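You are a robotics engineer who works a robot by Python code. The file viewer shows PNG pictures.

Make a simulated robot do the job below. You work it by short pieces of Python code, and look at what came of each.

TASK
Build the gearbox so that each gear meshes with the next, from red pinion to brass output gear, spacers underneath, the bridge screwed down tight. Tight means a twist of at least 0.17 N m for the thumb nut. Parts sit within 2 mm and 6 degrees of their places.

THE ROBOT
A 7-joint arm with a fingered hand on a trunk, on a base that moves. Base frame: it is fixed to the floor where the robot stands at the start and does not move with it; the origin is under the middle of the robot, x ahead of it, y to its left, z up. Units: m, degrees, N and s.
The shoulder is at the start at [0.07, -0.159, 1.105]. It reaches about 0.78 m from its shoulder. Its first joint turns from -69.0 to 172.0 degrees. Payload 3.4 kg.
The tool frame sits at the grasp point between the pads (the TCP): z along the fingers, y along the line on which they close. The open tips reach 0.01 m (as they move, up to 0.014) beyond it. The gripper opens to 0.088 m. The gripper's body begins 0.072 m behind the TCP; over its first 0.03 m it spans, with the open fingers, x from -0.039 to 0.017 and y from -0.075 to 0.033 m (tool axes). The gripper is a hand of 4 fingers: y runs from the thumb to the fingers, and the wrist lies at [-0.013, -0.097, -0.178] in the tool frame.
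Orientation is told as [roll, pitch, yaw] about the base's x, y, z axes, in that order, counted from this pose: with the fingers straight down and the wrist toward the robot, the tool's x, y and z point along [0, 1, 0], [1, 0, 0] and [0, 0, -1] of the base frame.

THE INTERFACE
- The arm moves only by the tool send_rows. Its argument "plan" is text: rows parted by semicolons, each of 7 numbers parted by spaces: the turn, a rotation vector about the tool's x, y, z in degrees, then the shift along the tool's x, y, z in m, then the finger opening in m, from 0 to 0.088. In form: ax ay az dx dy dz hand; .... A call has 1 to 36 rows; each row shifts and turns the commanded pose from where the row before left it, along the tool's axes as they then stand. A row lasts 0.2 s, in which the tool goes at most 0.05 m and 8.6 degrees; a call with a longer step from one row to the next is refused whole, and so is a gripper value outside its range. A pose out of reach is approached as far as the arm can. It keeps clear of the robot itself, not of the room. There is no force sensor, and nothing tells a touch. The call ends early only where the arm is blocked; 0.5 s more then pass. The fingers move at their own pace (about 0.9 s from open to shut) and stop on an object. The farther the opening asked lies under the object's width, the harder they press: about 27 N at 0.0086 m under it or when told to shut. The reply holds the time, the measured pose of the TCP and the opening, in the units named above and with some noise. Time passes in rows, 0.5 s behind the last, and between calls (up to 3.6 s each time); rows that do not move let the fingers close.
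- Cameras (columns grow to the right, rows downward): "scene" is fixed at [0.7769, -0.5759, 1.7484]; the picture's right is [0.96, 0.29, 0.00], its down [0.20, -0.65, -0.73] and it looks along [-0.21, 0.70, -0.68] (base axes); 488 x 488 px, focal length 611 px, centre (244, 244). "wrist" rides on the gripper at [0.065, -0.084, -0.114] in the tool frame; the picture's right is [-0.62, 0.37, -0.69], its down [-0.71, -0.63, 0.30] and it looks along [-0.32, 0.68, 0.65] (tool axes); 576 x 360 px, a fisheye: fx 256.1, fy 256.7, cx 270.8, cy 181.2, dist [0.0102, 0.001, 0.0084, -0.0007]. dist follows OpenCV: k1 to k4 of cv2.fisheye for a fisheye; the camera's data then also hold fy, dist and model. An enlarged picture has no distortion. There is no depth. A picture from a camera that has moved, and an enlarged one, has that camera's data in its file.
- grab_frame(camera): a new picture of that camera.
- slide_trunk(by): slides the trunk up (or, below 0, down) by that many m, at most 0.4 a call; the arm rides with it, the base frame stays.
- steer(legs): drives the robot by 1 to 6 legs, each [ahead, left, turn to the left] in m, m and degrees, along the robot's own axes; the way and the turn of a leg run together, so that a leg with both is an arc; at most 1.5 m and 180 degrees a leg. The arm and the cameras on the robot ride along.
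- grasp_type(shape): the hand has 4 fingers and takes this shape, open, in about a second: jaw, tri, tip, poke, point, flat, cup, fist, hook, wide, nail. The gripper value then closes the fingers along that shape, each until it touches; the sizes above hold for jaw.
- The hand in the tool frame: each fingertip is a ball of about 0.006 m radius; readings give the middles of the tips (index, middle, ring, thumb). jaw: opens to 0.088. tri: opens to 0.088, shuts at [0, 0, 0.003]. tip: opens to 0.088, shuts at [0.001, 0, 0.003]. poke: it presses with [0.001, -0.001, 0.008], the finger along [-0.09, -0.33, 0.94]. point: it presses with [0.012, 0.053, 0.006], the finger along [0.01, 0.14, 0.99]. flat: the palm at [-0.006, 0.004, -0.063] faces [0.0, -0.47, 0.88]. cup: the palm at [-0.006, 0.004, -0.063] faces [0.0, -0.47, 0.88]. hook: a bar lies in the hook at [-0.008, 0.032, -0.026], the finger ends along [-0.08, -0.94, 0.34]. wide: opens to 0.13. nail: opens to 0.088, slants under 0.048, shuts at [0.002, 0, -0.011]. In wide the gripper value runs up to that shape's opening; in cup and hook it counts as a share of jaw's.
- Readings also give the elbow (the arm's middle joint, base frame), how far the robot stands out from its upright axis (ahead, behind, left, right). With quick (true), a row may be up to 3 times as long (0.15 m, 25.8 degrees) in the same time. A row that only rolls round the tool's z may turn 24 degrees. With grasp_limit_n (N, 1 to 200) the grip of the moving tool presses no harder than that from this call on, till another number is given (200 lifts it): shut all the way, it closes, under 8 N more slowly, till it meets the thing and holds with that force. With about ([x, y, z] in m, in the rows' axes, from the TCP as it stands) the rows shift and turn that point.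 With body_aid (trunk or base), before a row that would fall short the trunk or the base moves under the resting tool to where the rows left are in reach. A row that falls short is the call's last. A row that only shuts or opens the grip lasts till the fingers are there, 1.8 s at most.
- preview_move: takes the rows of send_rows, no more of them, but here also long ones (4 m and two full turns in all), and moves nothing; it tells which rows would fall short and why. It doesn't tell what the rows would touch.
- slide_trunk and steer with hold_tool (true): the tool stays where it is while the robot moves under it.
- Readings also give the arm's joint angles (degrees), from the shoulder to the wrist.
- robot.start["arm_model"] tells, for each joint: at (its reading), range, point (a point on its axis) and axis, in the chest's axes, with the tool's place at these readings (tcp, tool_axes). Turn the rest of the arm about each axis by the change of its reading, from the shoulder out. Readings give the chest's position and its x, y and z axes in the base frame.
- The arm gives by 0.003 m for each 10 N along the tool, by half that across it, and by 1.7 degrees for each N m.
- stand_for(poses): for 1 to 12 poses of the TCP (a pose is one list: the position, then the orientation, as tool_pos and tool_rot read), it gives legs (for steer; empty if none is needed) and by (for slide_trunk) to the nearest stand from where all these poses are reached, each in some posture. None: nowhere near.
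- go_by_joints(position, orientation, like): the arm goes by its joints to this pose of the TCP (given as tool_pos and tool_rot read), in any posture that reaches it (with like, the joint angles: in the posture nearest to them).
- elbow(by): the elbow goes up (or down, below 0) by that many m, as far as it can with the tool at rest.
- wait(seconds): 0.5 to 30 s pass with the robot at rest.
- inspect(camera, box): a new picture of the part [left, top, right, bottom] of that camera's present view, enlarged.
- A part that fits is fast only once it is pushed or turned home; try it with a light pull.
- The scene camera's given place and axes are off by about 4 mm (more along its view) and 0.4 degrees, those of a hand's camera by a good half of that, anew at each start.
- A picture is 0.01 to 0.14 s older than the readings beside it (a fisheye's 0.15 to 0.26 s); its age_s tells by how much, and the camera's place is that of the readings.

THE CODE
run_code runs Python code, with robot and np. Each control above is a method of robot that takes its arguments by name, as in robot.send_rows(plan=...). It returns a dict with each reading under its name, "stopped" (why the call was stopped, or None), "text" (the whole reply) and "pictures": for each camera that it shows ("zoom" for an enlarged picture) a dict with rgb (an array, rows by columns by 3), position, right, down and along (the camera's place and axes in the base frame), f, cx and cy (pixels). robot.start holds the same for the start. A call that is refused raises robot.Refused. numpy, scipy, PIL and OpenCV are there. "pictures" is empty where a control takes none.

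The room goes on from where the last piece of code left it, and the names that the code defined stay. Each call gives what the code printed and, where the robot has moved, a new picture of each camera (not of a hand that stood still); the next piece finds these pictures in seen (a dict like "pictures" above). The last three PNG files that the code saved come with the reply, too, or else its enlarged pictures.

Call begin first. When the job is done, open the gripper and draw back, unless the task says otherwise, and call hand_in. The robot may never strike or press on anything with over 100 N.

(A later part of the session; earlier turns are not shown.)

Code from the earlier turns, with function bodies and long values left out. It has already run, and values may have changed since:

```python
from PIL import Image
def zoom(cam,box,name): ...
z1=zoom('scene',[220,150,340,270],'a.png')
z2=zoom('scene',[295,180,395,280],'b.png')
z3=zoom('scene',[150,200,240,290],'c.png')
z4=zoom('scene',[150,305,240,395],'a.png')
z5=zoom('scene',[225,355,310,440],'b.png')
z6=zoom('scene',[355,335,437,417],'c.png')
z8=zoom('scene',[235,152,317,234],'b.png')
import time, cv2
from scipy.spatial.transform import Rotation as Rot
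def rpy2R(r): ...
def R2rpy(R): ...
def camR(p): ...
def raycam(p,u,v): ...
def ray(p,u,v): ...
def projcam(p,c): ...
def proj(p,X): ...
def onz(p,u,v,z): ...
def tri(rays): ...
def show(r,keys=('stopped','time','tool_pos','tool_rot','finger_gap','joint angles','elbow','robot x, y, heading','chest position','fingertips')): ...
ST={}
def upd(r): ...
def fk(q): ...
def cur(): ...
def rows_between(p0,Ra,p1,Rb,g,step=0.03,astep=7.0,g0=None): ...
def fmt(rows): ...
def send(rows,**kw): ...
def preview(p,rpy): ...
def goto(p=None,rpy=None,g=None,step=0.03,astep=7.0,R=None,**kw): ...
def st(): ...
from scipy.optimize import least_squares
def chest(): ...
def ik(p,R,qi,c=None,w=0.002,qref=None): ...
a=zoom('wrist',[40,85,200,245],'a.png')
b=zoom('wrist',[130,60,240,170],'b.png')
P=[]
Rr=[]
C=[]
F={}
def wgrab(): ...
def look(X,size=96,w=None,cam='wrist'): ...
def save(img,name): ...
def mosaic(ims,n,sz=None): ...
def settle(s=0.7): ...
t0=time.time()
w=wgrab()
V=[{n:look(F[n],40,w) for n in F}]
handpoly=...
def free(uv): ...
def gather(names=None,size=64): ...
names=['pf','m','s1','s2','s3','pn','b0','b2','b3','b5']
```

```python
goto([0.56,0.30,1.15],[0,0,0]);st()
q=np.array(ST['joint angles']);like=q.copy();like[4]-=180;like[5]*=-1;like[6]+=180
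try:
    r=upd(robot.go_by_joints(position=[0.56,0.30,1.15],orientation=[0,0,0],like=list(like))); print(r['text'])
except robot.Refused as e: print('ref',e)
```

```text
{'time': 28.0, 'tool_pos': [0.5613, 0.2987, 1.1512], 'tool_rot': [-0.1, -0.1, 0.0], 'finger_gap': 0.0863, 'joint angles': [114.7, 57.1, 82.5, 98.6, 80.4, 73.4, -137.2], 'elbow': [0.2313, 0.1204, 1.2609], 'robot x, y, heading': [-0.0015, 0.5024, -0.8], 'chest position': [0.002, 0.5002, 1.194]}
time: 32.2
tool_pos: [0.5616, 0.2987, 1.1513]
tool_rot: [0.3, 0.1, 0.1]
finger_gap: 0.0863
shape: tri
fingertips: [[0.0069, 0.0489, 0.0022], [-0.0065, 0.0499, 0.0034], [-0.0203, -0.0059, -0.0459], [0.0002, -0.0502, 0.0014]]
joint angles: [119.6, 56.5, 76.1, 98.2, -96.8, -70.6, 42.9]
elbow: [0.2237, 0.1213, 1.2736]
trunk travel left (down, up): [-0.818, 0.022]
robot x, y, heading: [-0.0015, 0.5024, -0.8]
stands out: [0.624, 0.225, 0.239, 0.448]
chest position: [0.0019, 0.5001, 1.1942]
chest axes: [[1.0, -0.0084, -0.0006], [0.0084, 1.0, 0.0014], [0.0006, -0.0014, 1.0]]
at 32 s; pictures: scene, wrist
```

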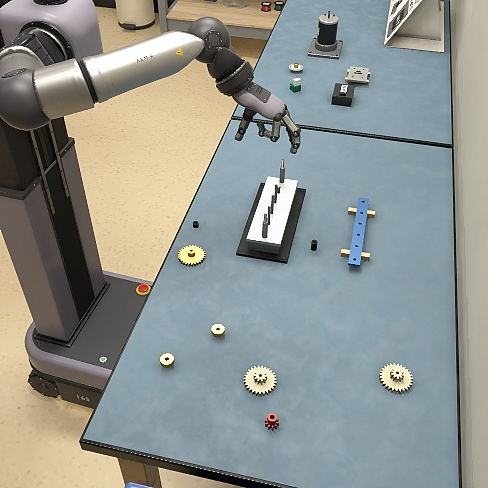

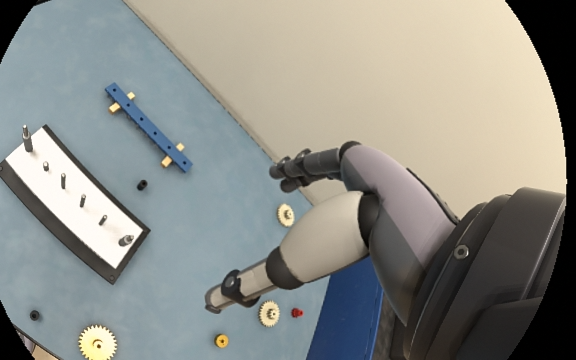

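```python
def go(p=None,o=None,**kw):
    r=goto(p,o,**kw)
    for l in r['text'].split('\n'):
        if 'reach' in l or 'block' in l: print('!!',l)
    return r
for p,o in [([0.53,0.44,1.04],[0,0,0]),([0.58,0.42,1.05],[0,0,60]),([0.63,0.38,1.05],[0,0,80]),([0.55,0.45,1.04],[0,15,20]),([0.55,0.46,1.05],[20,0,0]),([0.56,0.40,1.04],[0,0,-45]),([0.68,0.44,0.99],[0,0,0]),([0.70,0.40,0.97],[0,0,30])]:
    if p[0]==0.68: go([0.68,0.44,1.05],o)
    r=go(p,o)
    gather(names)
save(np.zeros((8,8,3),np.uint8),'a.png')
```

```text
5 [0.5292, 0.4404, 1.0378] [-0.3, 0.0, 0.1] [109.5, 40.7, 71.4, 110.8, -114.7, -67.8, 76.6] ['pf', 'm', 's1', 's2', 'b0', 'b2', 'b3']
6 [0.5791, 0.4215, 1.0506] [0.1, -0.2, 60.0] [97.3, 42.4, 84.5, 81.6, -69.1, -55.9, -26.2] ['pf', 'm', 's1', 's2', 's3', 'pn', 'b0', 'b5']
7 [0.6316, 0.3803, 1.0495] [0.1, 0.0, 79.9] [92.8, 25.3, 90.5, 38.9, -55.5, -78.8, -69.4] ['pf', 'm', 's1', 's2', 's3', 'pn', 'b0', 'b2']
8 [0.549, 0.4473, 1.0388] [-0.2, 14.8, 19.9] [111.0, 32.6, 67.8, 90.1, -85.5, -61.7, 36.5] ['pf', 'm', 's1', 's2', 'pn', 'b0']
9 [0.5509, 0.4616, 1.051] [20.1, 0.4, 0.1] [111.4, 44.7, 66.8, 107.1, -107.3, -46.2, 78.8] ['pf', 'm', 's3', 'pn', 'b0']
10 [0.5584, 0.3995, 1.0409] [0.2, -0.2, -45.0] [114.7, 27.6, 61.8, 95.8, -105.2, -84.4, 111.4] ['pf', 'm', 's1', 's2', 's3', 'b0', 'b2', 'b3', 'b5']
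11 [0.6802, 0.4387, 0.9912] [-0.1, 0.0, 0.2] [98.8, 19.6, 67.2, 62.5, -102.5, -50.0, 52.2] ['b0', 'b2', 'b3']
12 [0.6997, 0.3999, 0.9677] [-0.1, 0.4, 29.7] [88.5, 21.2, 80.2, 43.5, -76.7, -45.7, -11.5] ['b0', 'b2', 'b3']
at 56 s; pictures: scene, wrist, a.png
```

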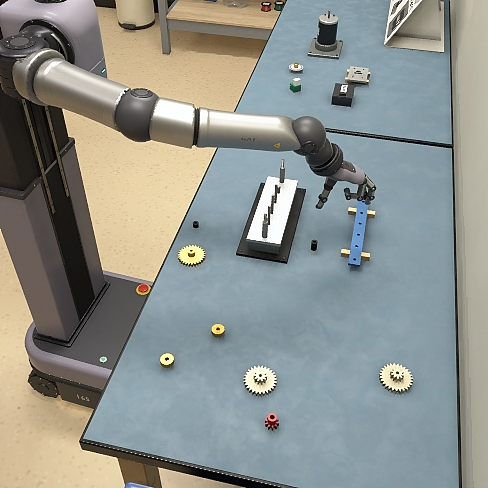

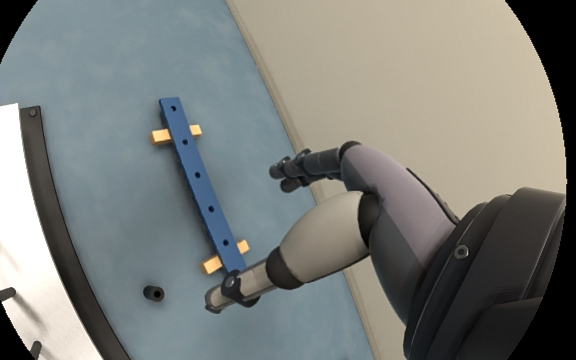

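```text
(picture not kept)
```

```python
def ortho(p,c,half=0.008,res=0.0001):
    # image: up = +x(base), left = +y(base); centre pixel = c
    n=int(round(half/res));g=np.arange(-n,n+1)*res
    X=np.stack([c[0]-g[:,None]+0*g[None,:],c[1]-g[None,:]+0*g[:,None],np.full((2*n+1,2*n+1),c[2])],-1).reshape(-1,3)
    uv=(proj(p,X)-0.5).reshape(2*n+1,2*n+1,2).astype(np.float32)
    return cv2.remap(np.ascontiguousarray(p['rgb']),uv[...,0],uv[...,1],cv2.INTER_CUBIC)
ims=[]
for n in names:
    for d in V:
        ims.append(ortho(d[n],F[n],0.01,0.0002) if d.get(n) is not None else np.zeros((101,101,3),np.uint8))
save(mosaic(ims,13),'a.png')
```

```text
at 56 s; pictures: a.png
```

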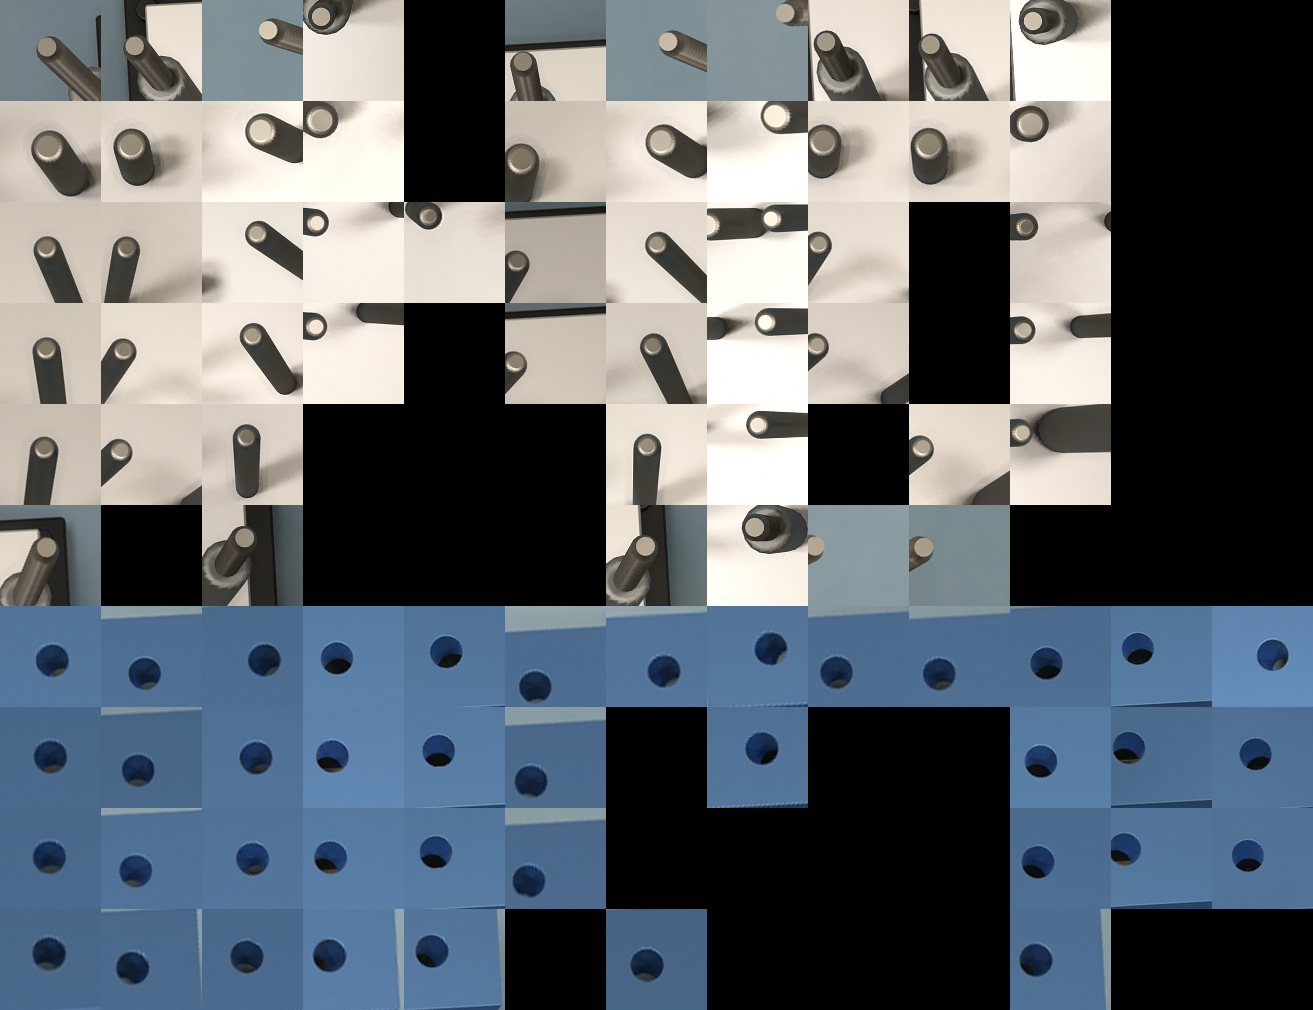

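```python
from scipy import ndimage as ndi
def findcirc(p,c,r,sign,half=0.012,res=0.0001,search=None,rtol=0.15,angs=None,chan=None,ret=False):
    im=ortho(p,c,half,res).astype(np.float32)
    g=im.mean(2) if chan is None else chan(im)
    g=cv2.GaussianBlur(np.log(g+15) if chan is None else g,(0,0),1.2)
    gy,gx=np.gradient(g)
    n=g.shape[0]//2;best=(-1e9,)
    th=np.radians(np.arange(0,360,4.) if angs is None else np.array(angs,float))
    # angle in base xy: 0=+x (image up), 90=+y (image left)
    ux,uy=-np.sin(th),-np.cos(th)
    mag=np.hypot(gx,gy);s=np.percentile(mag,90)+1e-6
    nx,ny=gx/(mag+s),gy/(mag+s)
    for rr in np.linspace(1-rtol,1+rtol,7 if rtol else 1)*r/res:
        k=int(rr)+2;KX=np.zeros((2*k+1,2*k+1),np.float32);KY=KX.copy()
        for a,b in zip(ux,uy):
            x,y=k+rr*a,k+rr*b;i,j=int(y),int(x);fy,fx=y-i,x-j
            for di,dj,wt in((0,0,(1-fy)*(1-fx)),(0,1,(1-fy)*fx),(1,0,fy*(1-fx)),(1,1,fy*fx)):
                KX[i+di,j+dj]+=a*wt;KY[i+di,j+dj]+=b*wt
        S=(cv2.filter2D(nx,-1,KX,borderType=cv2.BORDER_CONSTANT)+cv2.filter2D(ny,-1,KY,borderType=cv2.BORDER_CONSTANT))/len(th)
        S=S*sign if sign else np.abs(S)
        if search:
            yy,xx=np.mgrid[-n:n+1,-n:n+1];S=np.where(np.hypot(xx,yy)*res<search,S,-1)
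        i,j=np.unravel_index(np.argmax(S[1:-1,1:-1]),S[1:-1,1:-1].shape);i+=1;j+=1
        if S[i,j]>best[0]:
            di=0.5*(S[i-1,j]-S[i+1,j])/(S[i-1,j]-2*S[i,j]+S[i+1,j]-1e-9);dj=0.5*(S[i,j-1]-S[i,j+1])/(S[i,j-1]-2*S[i,j]+S[i,j+1]-1e-9)
            best=(S[i,j],i+np.clip(di,-1,1),j+np.clip(dj,-1,1),rr)
    sc,i,j,rr=best
    X=np.array([c[0]-(i-n)*res,c[1]-(j-n)*res,c[2]])
    vis=im.astype(np.uint8).copy();cv2.circle(vis,(int(round(j*8)),int(round(i*8))),int(round(rr*8)),(255,0,0),1,cv2.LINE_AA,3)
    return X,rr*res,float(sc),vis
RAD={'pf':(.0019,-1),'pn':(.0019,-1),'m':(.0027,-1),'s1':(.0018,-1),'s2':(.0018,-1),'s3':(.0018,-1)}
OBS=[];ims=[]
for n in names:
    for k,d in enumerate(V):
        if d.get(n) is None: ims.append(np.zeros((101,101,3),np.uint8));continue
        r_,sg=RAD.get(n,(.0032,1))
        X,rr,sc,vis=findcirc(d[n],F[n],r_,sg,half=0.013,rtol=0.1)
        OBS.append((k,n,d[n],proj(d[n],X),sc,rr));ims.append(vis)
save(mosaic(ims,13,110),'a.png')
def corr(p,x):
    R=camR(p);q=dict(p);Rn=R@Rot.from_rotvec(x[3:6]).as_matrix()
    q['position']=p['position']+R@x[:3];q['right'],q['down'],q['along']=Rn.T
    return q
def resid(x,obs):
    o=[]
    for k,n,p,uv,sc,rr in obs:
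        q=corr(p,x);X=x[6+3*names.index(n):9+3*names.index(n)]
        c=(X-q['position'])@camR(q);d=raycam(p,*uv)
        o+=list((c[:2]-d[:2]/d[2]*c[2])*1000*d[2])
    return np.array(o)
x0=np.r_[np.zeros(6),np.concatenate([F[n] for n in names])]
s=least_squares(resid,x0,args=(OBS,),loss='soft_l1',f_scale=0.3,x_scale=1e-3)
print(s.x[:3]*1000,np.degrees(s.x[3:6]));print(dict(zip(names,s.x[6:].reshape(-1,3))))
e=s.fun.reshape(-1,2)
for k in range(len(V)): print(k,[(o[1],e[i].round(1).tolist()) for i,o in enumerate(OBS) if o[0]==k])
```

```text
[ 0.9662 -0.4402 -1.974 ] [-0.0021 -0.4297 -0.2323]
{'pf': array([0.5424, 0.5272, 0.9538]), 'm': array([0.5445, 0.4866, 0.907 ]), 's1': array([0.5468, 0.4495, 0.9405]), 's2': array([0.5491, 0.4125, 0.9405]), 's3': array([0.5515, 0.3755, 0.9405]), 'pn': array([0.5548, 0.3346, 0.9528]), 'b0': array([0.7329, 0.5389, 0.8663]), 'b2': array([0.737 , 0.461 , 0.8673]), 'b3': array([0.7398, 0.4237, 0.8664]), 'b5': array([0.7441, 0.3459, 0.8669])}
0 [('pf', [0.1, 0.6]), ('m', [0.1, 0.5]), ('s1', [-0.1, 0.6]), ('s2', [-0.2, 0.6]), ('s3', [-0.1, 0.4]), ('pn', [-0.0, 0.2]), ('b0', [-0.2, 0.8]), ('b2', [-0.2, 0.6]), ('b3', [-0.1, 0.9]), ('b5', [0.0, 0.9])]
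1 [('pf', [-0.1, 0.1]), ('m', [-0.1, 0.2]), ('s1', [-0.0, 0.2]), ('s2', [0.3, 0.1]), ('s3', [0.4, -0.2]), ('b0', [-0.3, -0.3]), ('b2', [0.1, -0.3]), ('b3', [0.1, -0.2]), ('b5', [0.5, -0.1])]
2 [('pf', [-0.4, -0.2]), ('m', [-0.3, -0.3]), ('s1', [-0.5, -0.3]), ('s2', [-0.5, -0.3]), ('s3', [-0.3, -0.3]), ('pn', [-0.1, -0.5]), ('b0', [-0.5, -0.5]), ('b2', [-0.4, -0.5]), ('b3', [-0.4, -0.2]), ('b5', [-0.3, -0.0])]
3 [('pf', [-0.3, -0.5]), ('m', [-0.2, -0.7]), ('s1', [-0.3, -0.5]), ('s2', [-0.4, -0.6]), ('b0', [-0.5, -0.7]), ('b2', [-0.3, -0.6]), ('b3', [-0.4, -0.8]), ('b5', [-0.1, -0.6])]
4 [('s1', [0.1, -0.3]), ('b0', [-0.1, -0.3]), ('b2', [0.0, -0.3]), ('b3', [0.0, -0.3]), ('b5', [0.1, -0.2])]
5 [('pf', [0.4, -0.3]), ('m', [0.1, -0.3]), ('s1', [0.2, -0.3]), ('s2', [0.1, -0.5]), ('b0', [0.3, -0.2]), ('b2', [0.5, -0.3]), ('b3', [0.3, -0.2])]
6 [('pf', [0.6, -0.8]), ('m', [0.6, -1.0]), ('s1', [0.4, -0.9]), ('s2', [0.3, -0.9]), ('s3', [0.4, -1.1]), ('pn', [0.4, -1.1]), ('b0', [0.4, -1.1]), ('b5', [-0.2, -0.9])]
7 [('pf', [-0.1, 0.3]), ('m', [-0.0, 0.1]), ('s1', [-0.3, 0.1]), ('s2', [-0.2, 0.2]), ('s3', [-0.1, 0.3]), ('pn', [0.1, 0.9]), ('b0', [-0.5, 0.4]), ('b2', [-0.6, 0.2])]
8 [('pf', [-0.1, 0.5]), ('m', [0.2, 0.7]), ('s1', [0.1, 1.0]), ('s2', [0.1, 1.0]), ('pn', [0.2, 0.4]), ('b0', [0.4, 0.2])]
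9 [('pf', [0.1, 0.4]), ('m', [-0.1, 0.7]), ('s3', [0.1, 0.8]), ('pn', [-0.1, 0.5]), ('b0', [0.8, 0.6])]
10 [('pf', [-0.1, -0.0]), ('m', [0.0, -0.1]), ('s1', [0.1, 0.1]), ('s2', [0.1, 0.1]), ('s3', [-0.0, -0.1]), ('b0', [0.0, 0.2]), ('b2', [0.1, 0.1]), ('b3', [0.2, 0.1]), ('b5', [0.5, 0.2])]
11 [('b0', [0.0, 0.6]), ('b2', [-0.0, 0.7]), ('b3', [-0.1, 0.6])]
12 [('b0', [0.2, 0.2]), ('b2', [0.1, 0.1]), ('b3', [0.2, 0.5])]
at 56 s; pictures: a.png
```

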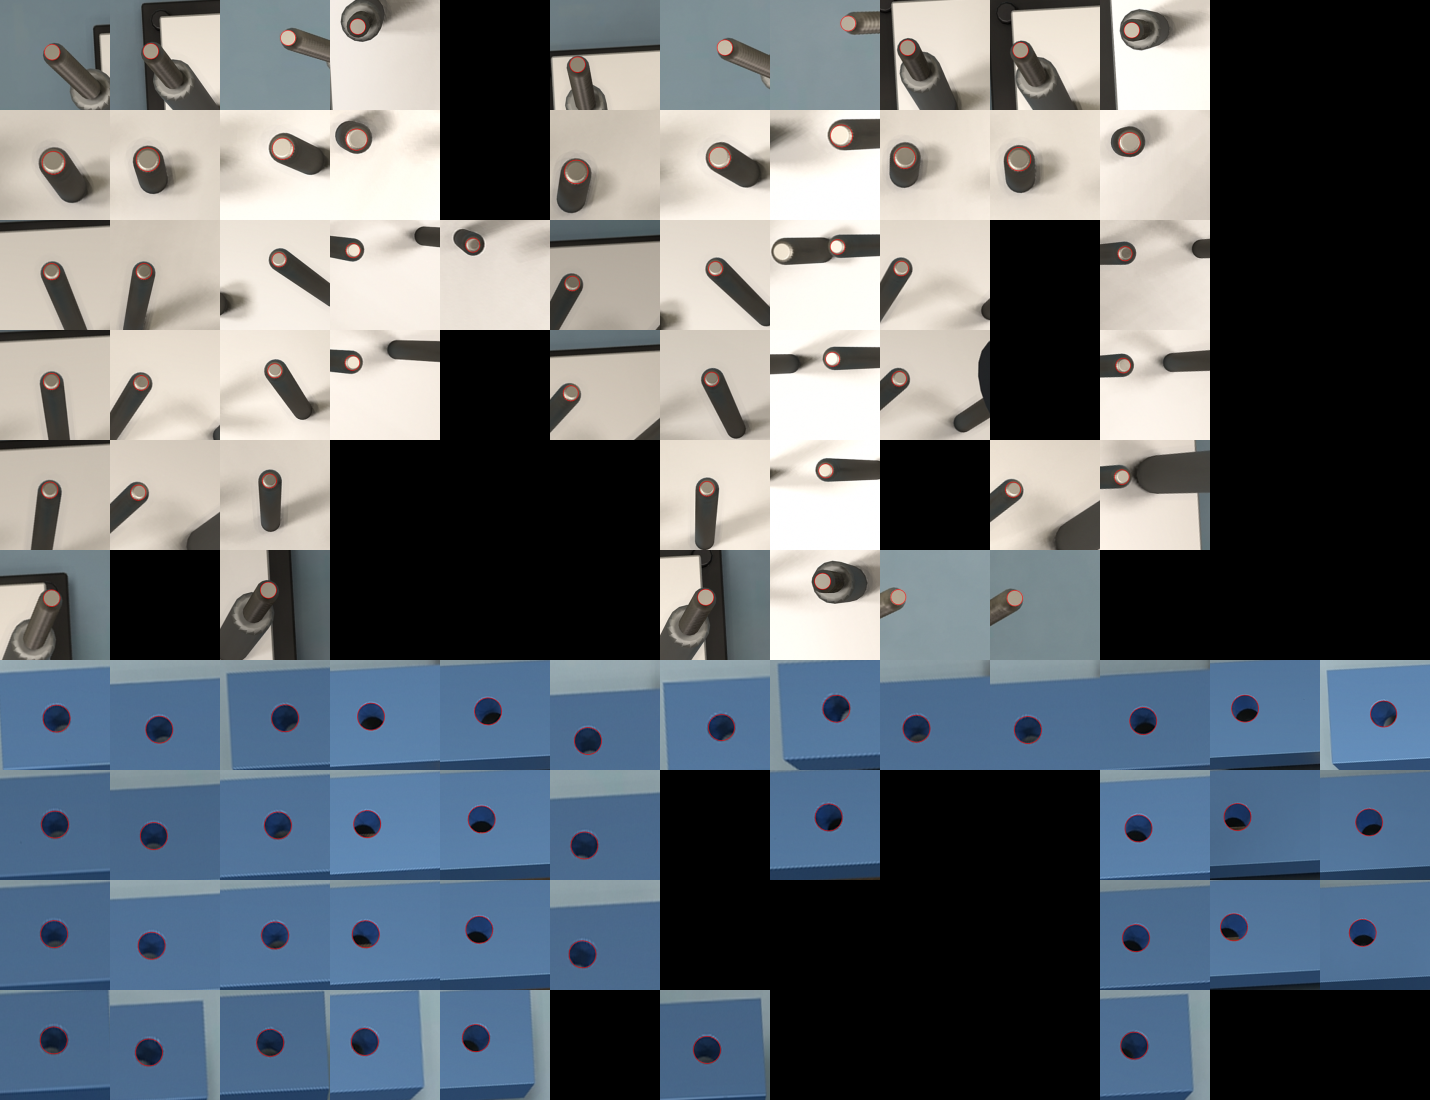

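```python
for i,n in enumerate(names): F[n]=s.x[6+3*i:9+3*i].copy()
CAL=s.x[:6].copy()
OBS=[]
for n in names:
    for k,d in enumerate(V):
        if d.get(n) is None: continue
        r_,sg=RAD.get(n,(.0032,1));q=corr(d[n],CAL)
        X,rr,sc,vis=findcirc(q,F[n],r_,sg,half=0.006,res=0.00005,rtol=0.1,search=0.0025)
        OBS.append((k,n,d[n],proj(q,X),sc,rr))
for n in names: print(n,np.median([o[5] for o in OBS if o[1]==n]))
nF=len(names);nV=len(V)
def resid2(x,usef,sp=0.3e-3,sr=0.08):
    o=[];pv=x[7+3*nF:].reshape(-1,6)
    for k,n,p,uv,sc,rr in OBS:
        q=corr(corr(p,x[:6]),pv[k]);X=x[7+3*names.index(n):10+3*names.index(n)]
        c=(X-q['position'])@camR(q);d=raycam(p,*uv)
        o+=list((c[:2]*(1+x[6]*usef)-d[:2]/d[2]*c[2])*1000*d[2]/0.08)
    return np.r_[o,(pv[:,:3]/sp).ravel(),(np.degrees(pv[:,3:])/sr).ravel(),x[6]]
for usef in (0,1):
    x0=np.r_[CAL,0,np.concatenate([F[n] for n in names]),np.zeros(6*nV)]
    s2=least_squares(resid2,x0,args=(usef,),loss='soft_l1',f_scale=2,x_scale=1e-3,max_nfev=15)
    cov=np.linalg.inv(s2.jac.T@s2.jac);sd=np.sqrt(np.diag(cov))
    print('cost',s2.cost,s2.x[:3]*1000,np.degrees(s2.x[3:6]),s2.x[6],'sd',sd[:3]*1000,np.degrees(sd[3:6]),sd[6])
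    print(s2.x[7:7+3*nF].reshape(-1,3));pv=s2.x[7+3*nF:].reshape(-1,6);print(np.c_[pv[:,:3]*1000,np.degrees(pv[:,3:])].round(2))
    print(np.std(s2.fun[:2*len(OBS)])*0.08)
    if usef==0: s20=s2
```

```text
pf 0.002026666666666667
m 0.0028800000000000006
s1 0.0018600000000000003
s2 0.0018000000000000002
s3 0.0018600000000000003
pn 0.002026666666666667
b0 0.003306666666666667
b2 0.003306666666666667
b3 0.003413333333333334
b5 0.003306666666666667
cost 85.53056279803921 [ 0.3759  0.2029 -1.915 ] [ 0.0891 -0.3479 -0.1755] 4.33113495580166e-19 sd [0.7453 0.4361 0.7034] [0.0796 0.0617 0.0839] 1.0
[[0.5423 0.5271 0.9535]
 [0.5446 0.4866 0.9072]
 [0.5468 0.4496 0.9403]
 [0.5491 0.4124 0.9402]
 [0.5514 0.3754 0.9401]
 [0.554  0.3347 0.9536]
 [0.7328 0.5388 0.8666]
 [0.7374 0.4611 0.8668]
 [0.7395 0.424  0.8669]
 [0.7443 0.3463 0.8668]]
[[-0.36  0.45  0.28 -0.02 -0.01 -0.07]
 [ 0.33  0.12 -0.35  0.07 -0.02 -0.09]
 [-0.25 -0.39 -0.11  0.01 -0.02 -0.  ]
 [-0.34 -0.57  0.11  0.04 -0.04  0.03]
 [-0.06 -0.27  0.21  0.03 -0.02  0.  ]
 [-0.03 -0.38  0.45  0.    0.03  0.01]
 [ 0.02 -0.8   0.31  0.03  0.06  0.09]
 [ 0.    0.33 -0.08 -0.01 -0.06  0.03]
 [ 0.35  0.58 -0.87  0.01  0.03 -0.02]
 [ 0.16  0.34 -0.52 -0.07  0.09  0.07]
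 [-0.08  0.08 -0.01  0.    0.01  0.01]
 [-0.07  0.35  0.32 -0.03  0.   -0.01]
 [ 0.23  0.02 -0.06 -0.    0.01  0.01]]
0.06973948448348702
cost 84.3385711645216 [ 0.3729  0.1919 -1.8297] [ 0.089  -0.3415 -0.1784] -0.0006730755543720339 sd [0.7508 0.4384 0.701 ] [0.0795 0.0627 0.084 ] 0.0007722750708350456
[[0.5422 0.5271 0.9536]
 [0.5446 0.4866 0.9072]
 [0.5468 0.4496 0.9403]
 [0.5491 0.4124 0.9403]
 [0.5514 0.3754 0.9402]
 [0.554  0.3347 0.9536]
 [0.7328 0.5389 0.8666]
 [0.7374 0.4611 0.8668]
 [0.7395 0.424  0.8669]
 [0.7444 0.3463 0.8667]]
[[-0.36  0.43  0.29 -0.03 -0.   -0.07]
 [ 0.33  0.12 -0.33  0.07 -0.02 -0.09]
 [-0.27 -0.39 -0.12  0.01 -0.02 -0.  ]
 [-0.32 -0.58  0.09  0.04 -0.03  0.03]
 [-0.04 -0.29  0.15  0.03 -0.01  0.  ]
 [-0.03 -0.37  0.49  0.    0.03  0.01]
 [ 0.02 -0.78  0.32  0.04  0.06  0.09]
 [-0.02  0.34 -0.06 -0.01 -0.06  0.03]
 [ 0.34  0.6  -0.83  0.01  0.03 -0.02]
 [ 0.15  0.36 -0.49 -0.06  0.08  0.06]
 [-0.06  0.07 -0.03 -0.    0.01  0.01]
 [-0.08  0.33  0.33 -0.02  0.   -0.01]
 [ 0.23  0.01 -0.05 -0.    0.02  0.01]]
0.0694720483682829
at 56 s; pictures: none, as the robot has not moved
```

```python
CAL=s20.x[:6].copy()
for i,n in enumerate(names): F[n]=s20.x[7+3*i:10+3*i].copy()
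PV=s20.x[7+3*nF:].reshape(-1,6)
VC=[{n:corr(corr(p,CAL),PV[k]) for n,p in d.items() if p is not None} for k,d in enumerate(V)]
so=[(z8,'pf',(287,43)),(z8,'m',(261,204)),(z8,'s1',(245.5,194)),(z8,'s2',(224.5,256)),(z8,'s3',(205,321)),(z8,'pn',(182,367)),(z2,'b0',(333,105.5)),(z2,'b2',(317.5,212.5)),(z2,'b3',(309.5,267)),(z2,'b5',(291.5,387.5))]
def rs(x): return np.r_[np.concatenate([(proj(corr(p,x),F[n])-np.array(uv)-0.5)/0.7 for p,n,uv in so]),x[:2]/0.004,x[2]/0.008,np.degrees(x[3:])/0.4]
s3=least_squares(rs,np.zeros(6),x_scale=1e-3);SCAL=s3.x;print(SCAL[:3]*1000,np.degrees(SCAL[3:]),s3.fun.round(1))
_look=look
def look(X,size=96,w=None,cam='wrist'):
    if w is None: w=robot.grab_frame(camera=cam)['pictures'][cam]
    x=CAL if cam=='wrist' else SCAL
    p=_look(X,size,corr(w,x),cam)
    return None if p is None else corr(p,x)
def circ(c,r,n=48,R=None):
    t=np.linspace(0,2*np.pi,n+1);P=np.c_[r*np.cos(t),r*np.sin(t),0*t]
    return np.array(c)+(P if R is None else P@R.T)
def draw(p,curves,col=(255,0,0),im=None):
    im=np.ascontiguousarray(p['rgb']).copy() if im is None else im
    for c in curves:
        uv=proj(p,np.atleast_2d(c))-0.5
        cv2.polylines(im,[np.round(uv*16).astype(np.int32)],False,col,1,cv2.LINE_AA,4)
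    return im
def ticks(X,zs,r): return [circ([X[0],X[1],z],r) for z in zs]
ims=[draw(VC[2]['pf'],ticks(F['pf'],[0.9535,0.9355,0.89],0.0025)+ticks(F['pf'],[0.9355,0.89],0.0055)),
draw(VC[6]['m'],ticks(F['m'],[0.907,0.89],0.0035)),draw(VC[2]['s2'],ticks(F['s2'],[0.94,0.89],0.0025)),
draw(corr(z8,SCAL),ticks(F['pf'],[0.9535,0.9355,0.89],0.0025)+ticks(F['pf'],[0.9355,0.89],0.0055)+ticks(F['s2'],[0.94,0.89],0.0025)+ticks(F['m'],[0.907,0.89],0.0035))]
save(mosaic(ims,2,576),'a.png')
```

```text
[ 2.5932 -3.9062 -7.9032] [-0.6035  0.1292 -0.1283] [-0.6 -0.6 -0.5  0.8 -0.4 -0.1  1.1  0.6 -0.6  0.7  0.5 -1.5  0.7  0.7  0.   0.1 -0.3 -0.7  0.2  0.2  0.6 -1.  -1.  -1.5  0.3 -0.3]
at 56 s; pictures: a.png
```

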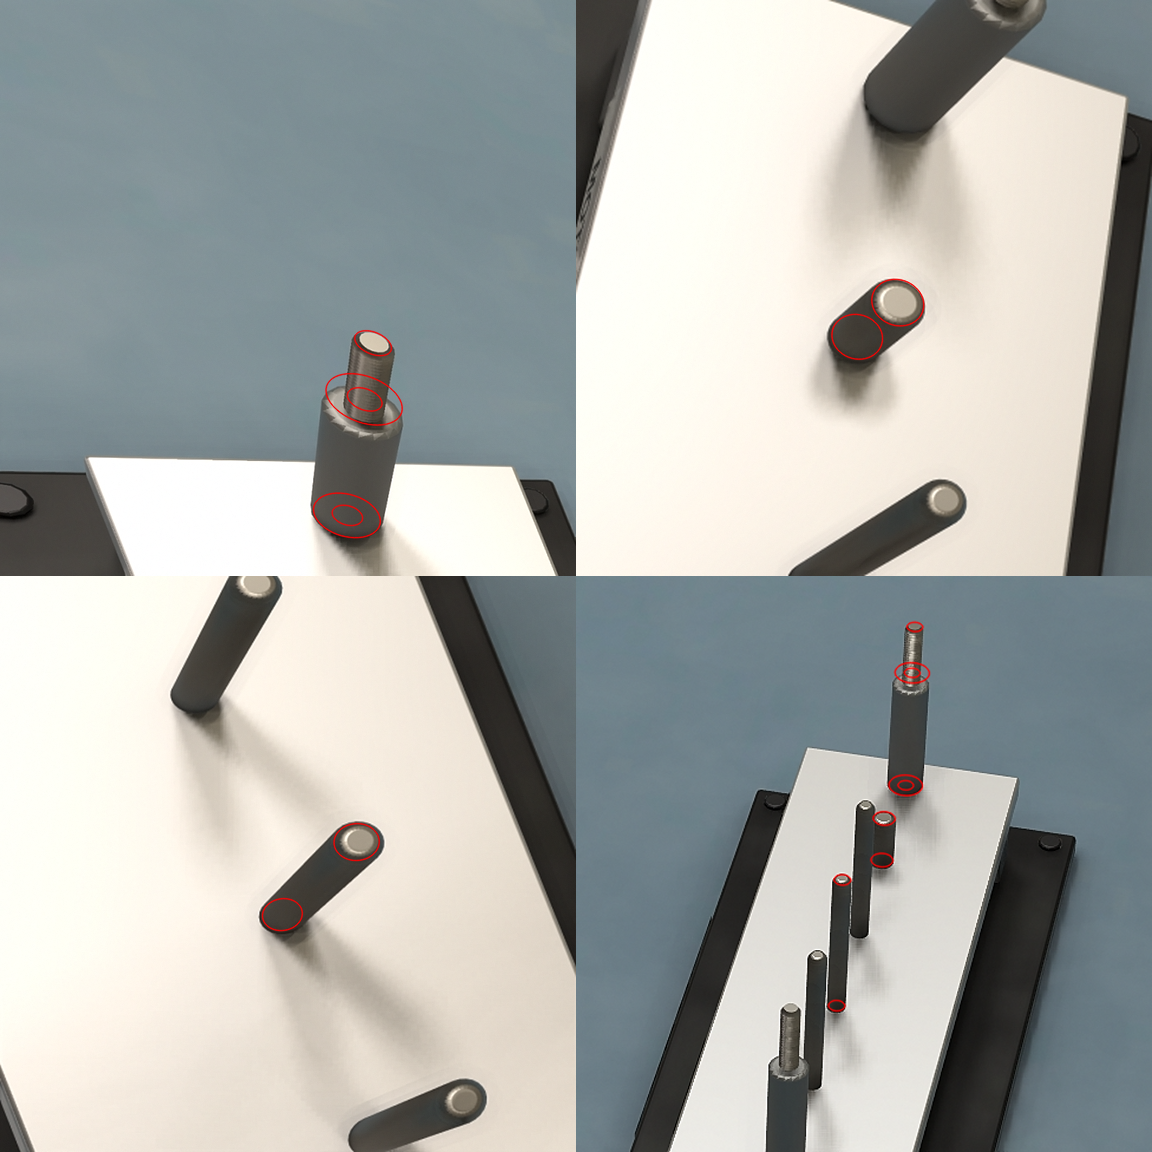

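```python
T=0.85
PT={}
for n,p,u,v,h in [('pin',z5,271,355,.02),('gA',z5,203,117,.02),('gB',z6,253,226,.02),('nut1',z4,369,129,.012),('nut2',z4,92,292,.012),('brass',z3,224,275,.02),('spS',z3,248,123,.01),('spL',z2,95,301,.02)]:
    PT[n]=onz(corr(p,SCAL),u+.5,v+.5,T+h);print(n,PT[n])
PVW={n:[] for n in PT}
def view(ns,size=64):
    settle();w=wgrab()
    for n in ns:
        if free(proj(w,PT[n])):
            PVW[n].append(look(PT[n],size if np.isscalar(size) else size[n],w))
        else: print('hidden',n)
go([0.68,0.36,1.0],[0,0,0]);go([0.66,0.35,0.93],[0,0,0]);view(['spL'])
go([0.66,0.30,1.02],[0,0,0]);go([0.62,0.28,1.02],[0,0,0]);view(['spL'])
go([0.42,0.25,1.02],[0,0,0]);go([0.42,0.25,0.95],[0,0,0]);st();view(['brass','spS'],{'brass':110,'spS':64})
save(mosaic(PVW['spL']+PVW['brass']+PVW['spS'],2,576),'a.png')
```

```text
pin [ 0.6746 -0.0576  0.87  ]
gA [0.6346 0.0138 0.87  ]
gB [0.8602 0.0874 0.87  ]
nut1 [0.5304 0.0952 0.862 ]
nut2 [0.4651 0.0045 0.862 ]
brass [0.4135 0.2692 0.87  ]
spS [0.3877 0.3657 0.86  ]
spL [0.6539 0.3712 0.87  ]
{'time': 65.9, 'tool_pos': [0.4221, 0.248, 0.9492], 'tool_rot': [0.0, 0.1, 0.3], 'finger_gap': 0.0863, 'joint angles': [115.2, 90.1, 51.0, 133.0, -129.6, -55.1, 54.9], 'elbow': [0.0933, 0.0594, 1.1857], 'robot x, y, heading': [-0.0015, 0.5024, -0.8], 'chest position': [0.001, 0.4969, 1.1908]}
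at 67 s; pictures: scene, wrist, a.png
```

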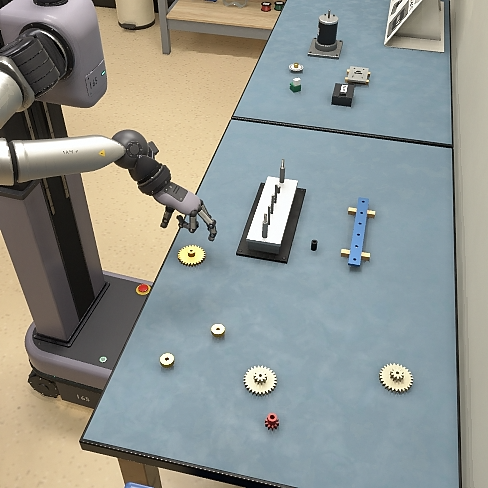

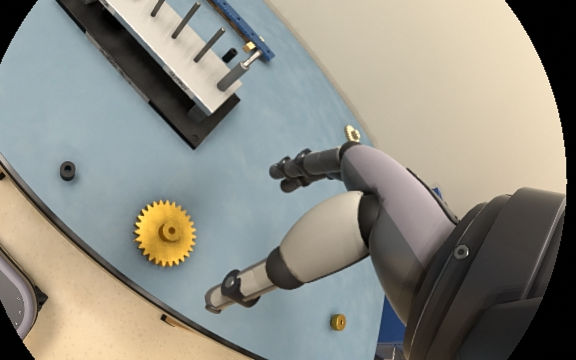

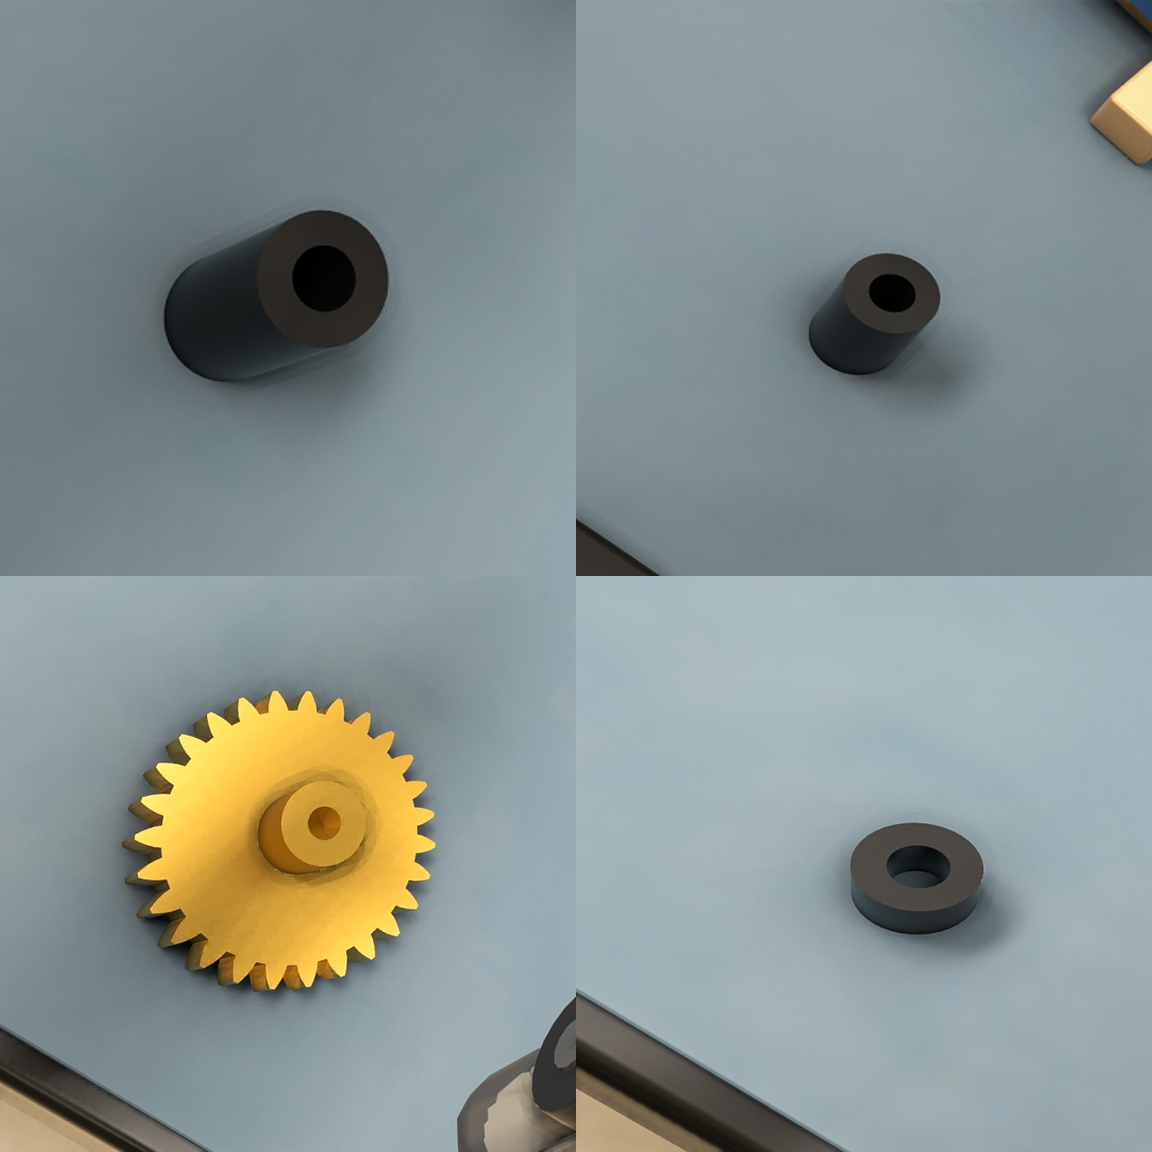

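```python
def locate(views,X0,r,sign,search=0.005,rtol=0.15,half=None,it=2,wts=None,**kw):
    X=np.array(X0,float);half=half or r+search+0.002
    for i in range(it):
        out=[findcirc(p,X,r,sign,half=half,search=search,rtol=rtol,**kw) for p in views]
        rays=[(p['position'],(o[0]-p['position'])/np.linalg.norm(o[0]-p['position'])) for p,o in zip(views,out)]
        if len(views)>1: X,e=tri(rays)
        else: X,e=out[0][0],0
    return X,e,[round(o[1]*1000,2) for o in out],[round(o[2],2) for o in out],[o[3] for o in out]
Z={k:corr(v,SCAL) for k,v in dict(z2=z2,z3=z3,z4=z4,z5=z5,z6=z6).items()}
ims=[]
for n,sv in [('spL','z2'),('spS','z3'),('brass','z3')]:
    X,e,rr,sc,vis=locate(PVW[n]+[Z[sv]],PT[n],0.0031,1);print(n,X,e,rr,sc);ims+=vis;PT[n]=X
save(mosaic(ims,4,200),'a.png')
ims=[draw(PVW['spL'][0],ticks(PT['spL'],[PT['spL'][2],0.85],0.0065)),draw(PVW['spL'][1],ticks(PT['spL'],[PT['spL'][2],0.85],0.0065)),
draw(Z['z3'],ticks(PT['spS'],[PT['spS'][2],0.85],0.0065)+ticks(PT['brass'],[PT['brass'][2],0.858],0.008)+ticks(PT['brass'],[0.85,0.858],0.029)),
draw(PVW['brass'][0],ticks(PT['brass'],[PT['brass'][2],0.858],0.008)+ticks(PT['brass'],[0.85,0.858],0.029))]
save(mosaic(ims,2,576),'b.png')
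```

```text
spL [0.6539 0.3705 0.8709] [0.47, 0.55, 0.18] [np.float64(3.1), np.float64(3.1), np.float64(2.94)] [0.91, 0.92, 0.69]
spS [0.3883 0.3649 0.8612] [0.65, 0.65] [np.float64(3.1), np.float64(2.94)] [0.77, 0.68]
brass [0.4138 0.27   0.8699] [0.66, 0.66] [np.float64(3.1), np.float64(2.94)] [0.77, 0.81]
at 67 s; pictures: a.png, b.png
```

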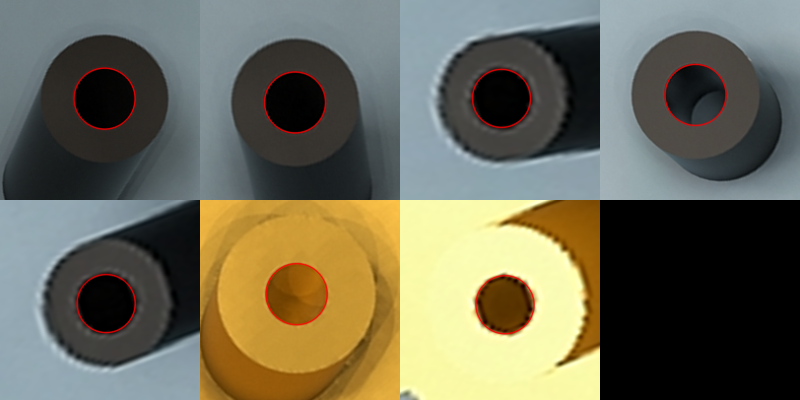

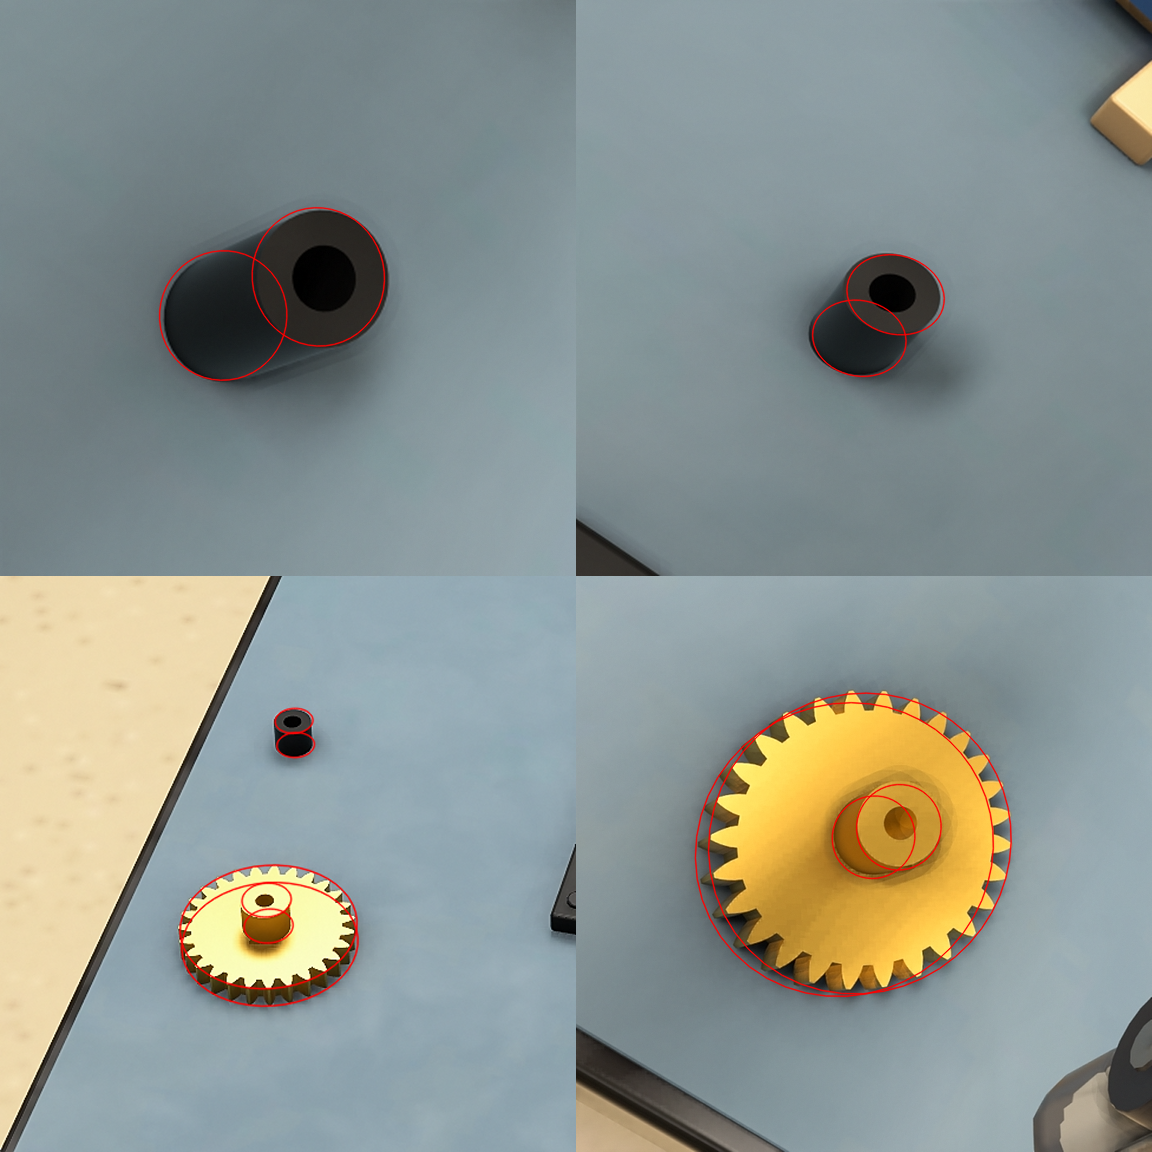

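```python
go([0.46,0.25,1.03],[0,0,0])
def base_to(x,y,h=0.0):
    bx,by,bh=ST['robot x, y, heading'];c,s_=np.cos(np.radians(bh)),np.sin(np.radians(bh));dx,dy=x-bx,y-by
    r=upd(robot.steer(legs=[[c*dx+s_*dy,-s_*dx+c*dy,(h-bh) if abs(h-bh)>2 else 0]]))
    if r['stopped'] or 'bump' in r['text']: print(r['text'])
    print('base',ST['robot x, y, heading'],ST['tool_pos'])
base_to(0.06,0.27)
go([0.53,0.02,0.97],[0,0,0]);view(['nut1'])
go([0.48,-0.02,0.95],[0,0,0]);view(['nut1','nut2'])
go([0.64,-0.01,0.95],[0,0,0]);view(['gA'],110)
go([0.675,-0.07,0.94],[0,0,0]);view(['gA','pin'],{'gA':110,'pin':64});st()
ims=[]
for n,sv,r_ in [('nut1','z4',0.003),('nut2','z4',0.003),('gA','z5',0.0031),('pin','z5',0.0041)]:
    X,e,rr,sc,vis=locate(PVW[n]+[Z[sv]],PT[n],r_,1);print(n,X,e,rr,sc);ims+=vis;PT[n]=X
save(mosaic(ims,5,200),'a.png')
save(mosaic([PVW['nut1'][0],PVW['nut2'][0],PVW['gA'][0],PVW['pin'][0]],2,576),'b.png')
```

```text
base [0.0623, 0.2672, -0.5] [0.5208, 0.0171, 1.0316]
{'time': 78.7, 'tool_pos': [0.6773, -0.0675, 0.9391], 'tool_rot': [0.2, -0.1, 0.1], 'finger_gap': 0.0863, 'joint angles': [103.1, 56.5, 54.7, 74.7, -89.6, -33.1, 21.8], 'elbow': [0.3072, -0.1118, 1.2188], 'robot x, y, heading': [0.0624, 0.2671, -0.5], 'chest position': [0.0668, 0.267, 1.1939]}
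nut1 [0.5314 0.094  0.8647] [0.76, 0.48, 0.99] [np.float64(3.45), np.float64(3.3), np.float64(3.3)] [0.79, 0.85, 0.75]
nut2 [0.4664 0.0032 0.8647] [0.74, 0.74] [np.float64(3.3), np.float64(3.3)] [0.86, 0.8]
gA [0.634  0.0154 0.868 ] [0.62, 0.85, 0.33] [np.float64(3.1), np.float64(3.1), np.float64(3.1)] [0.68, 0.73, 0.7]
pin [ 0.6748 -0.0576  0.8693] [0.15, 0.15] [np.float64(4.3), np.float64(4.1)] [0.8, 0.84]
at 79 s; pictures: scene, wrist, a.png, b.png
```

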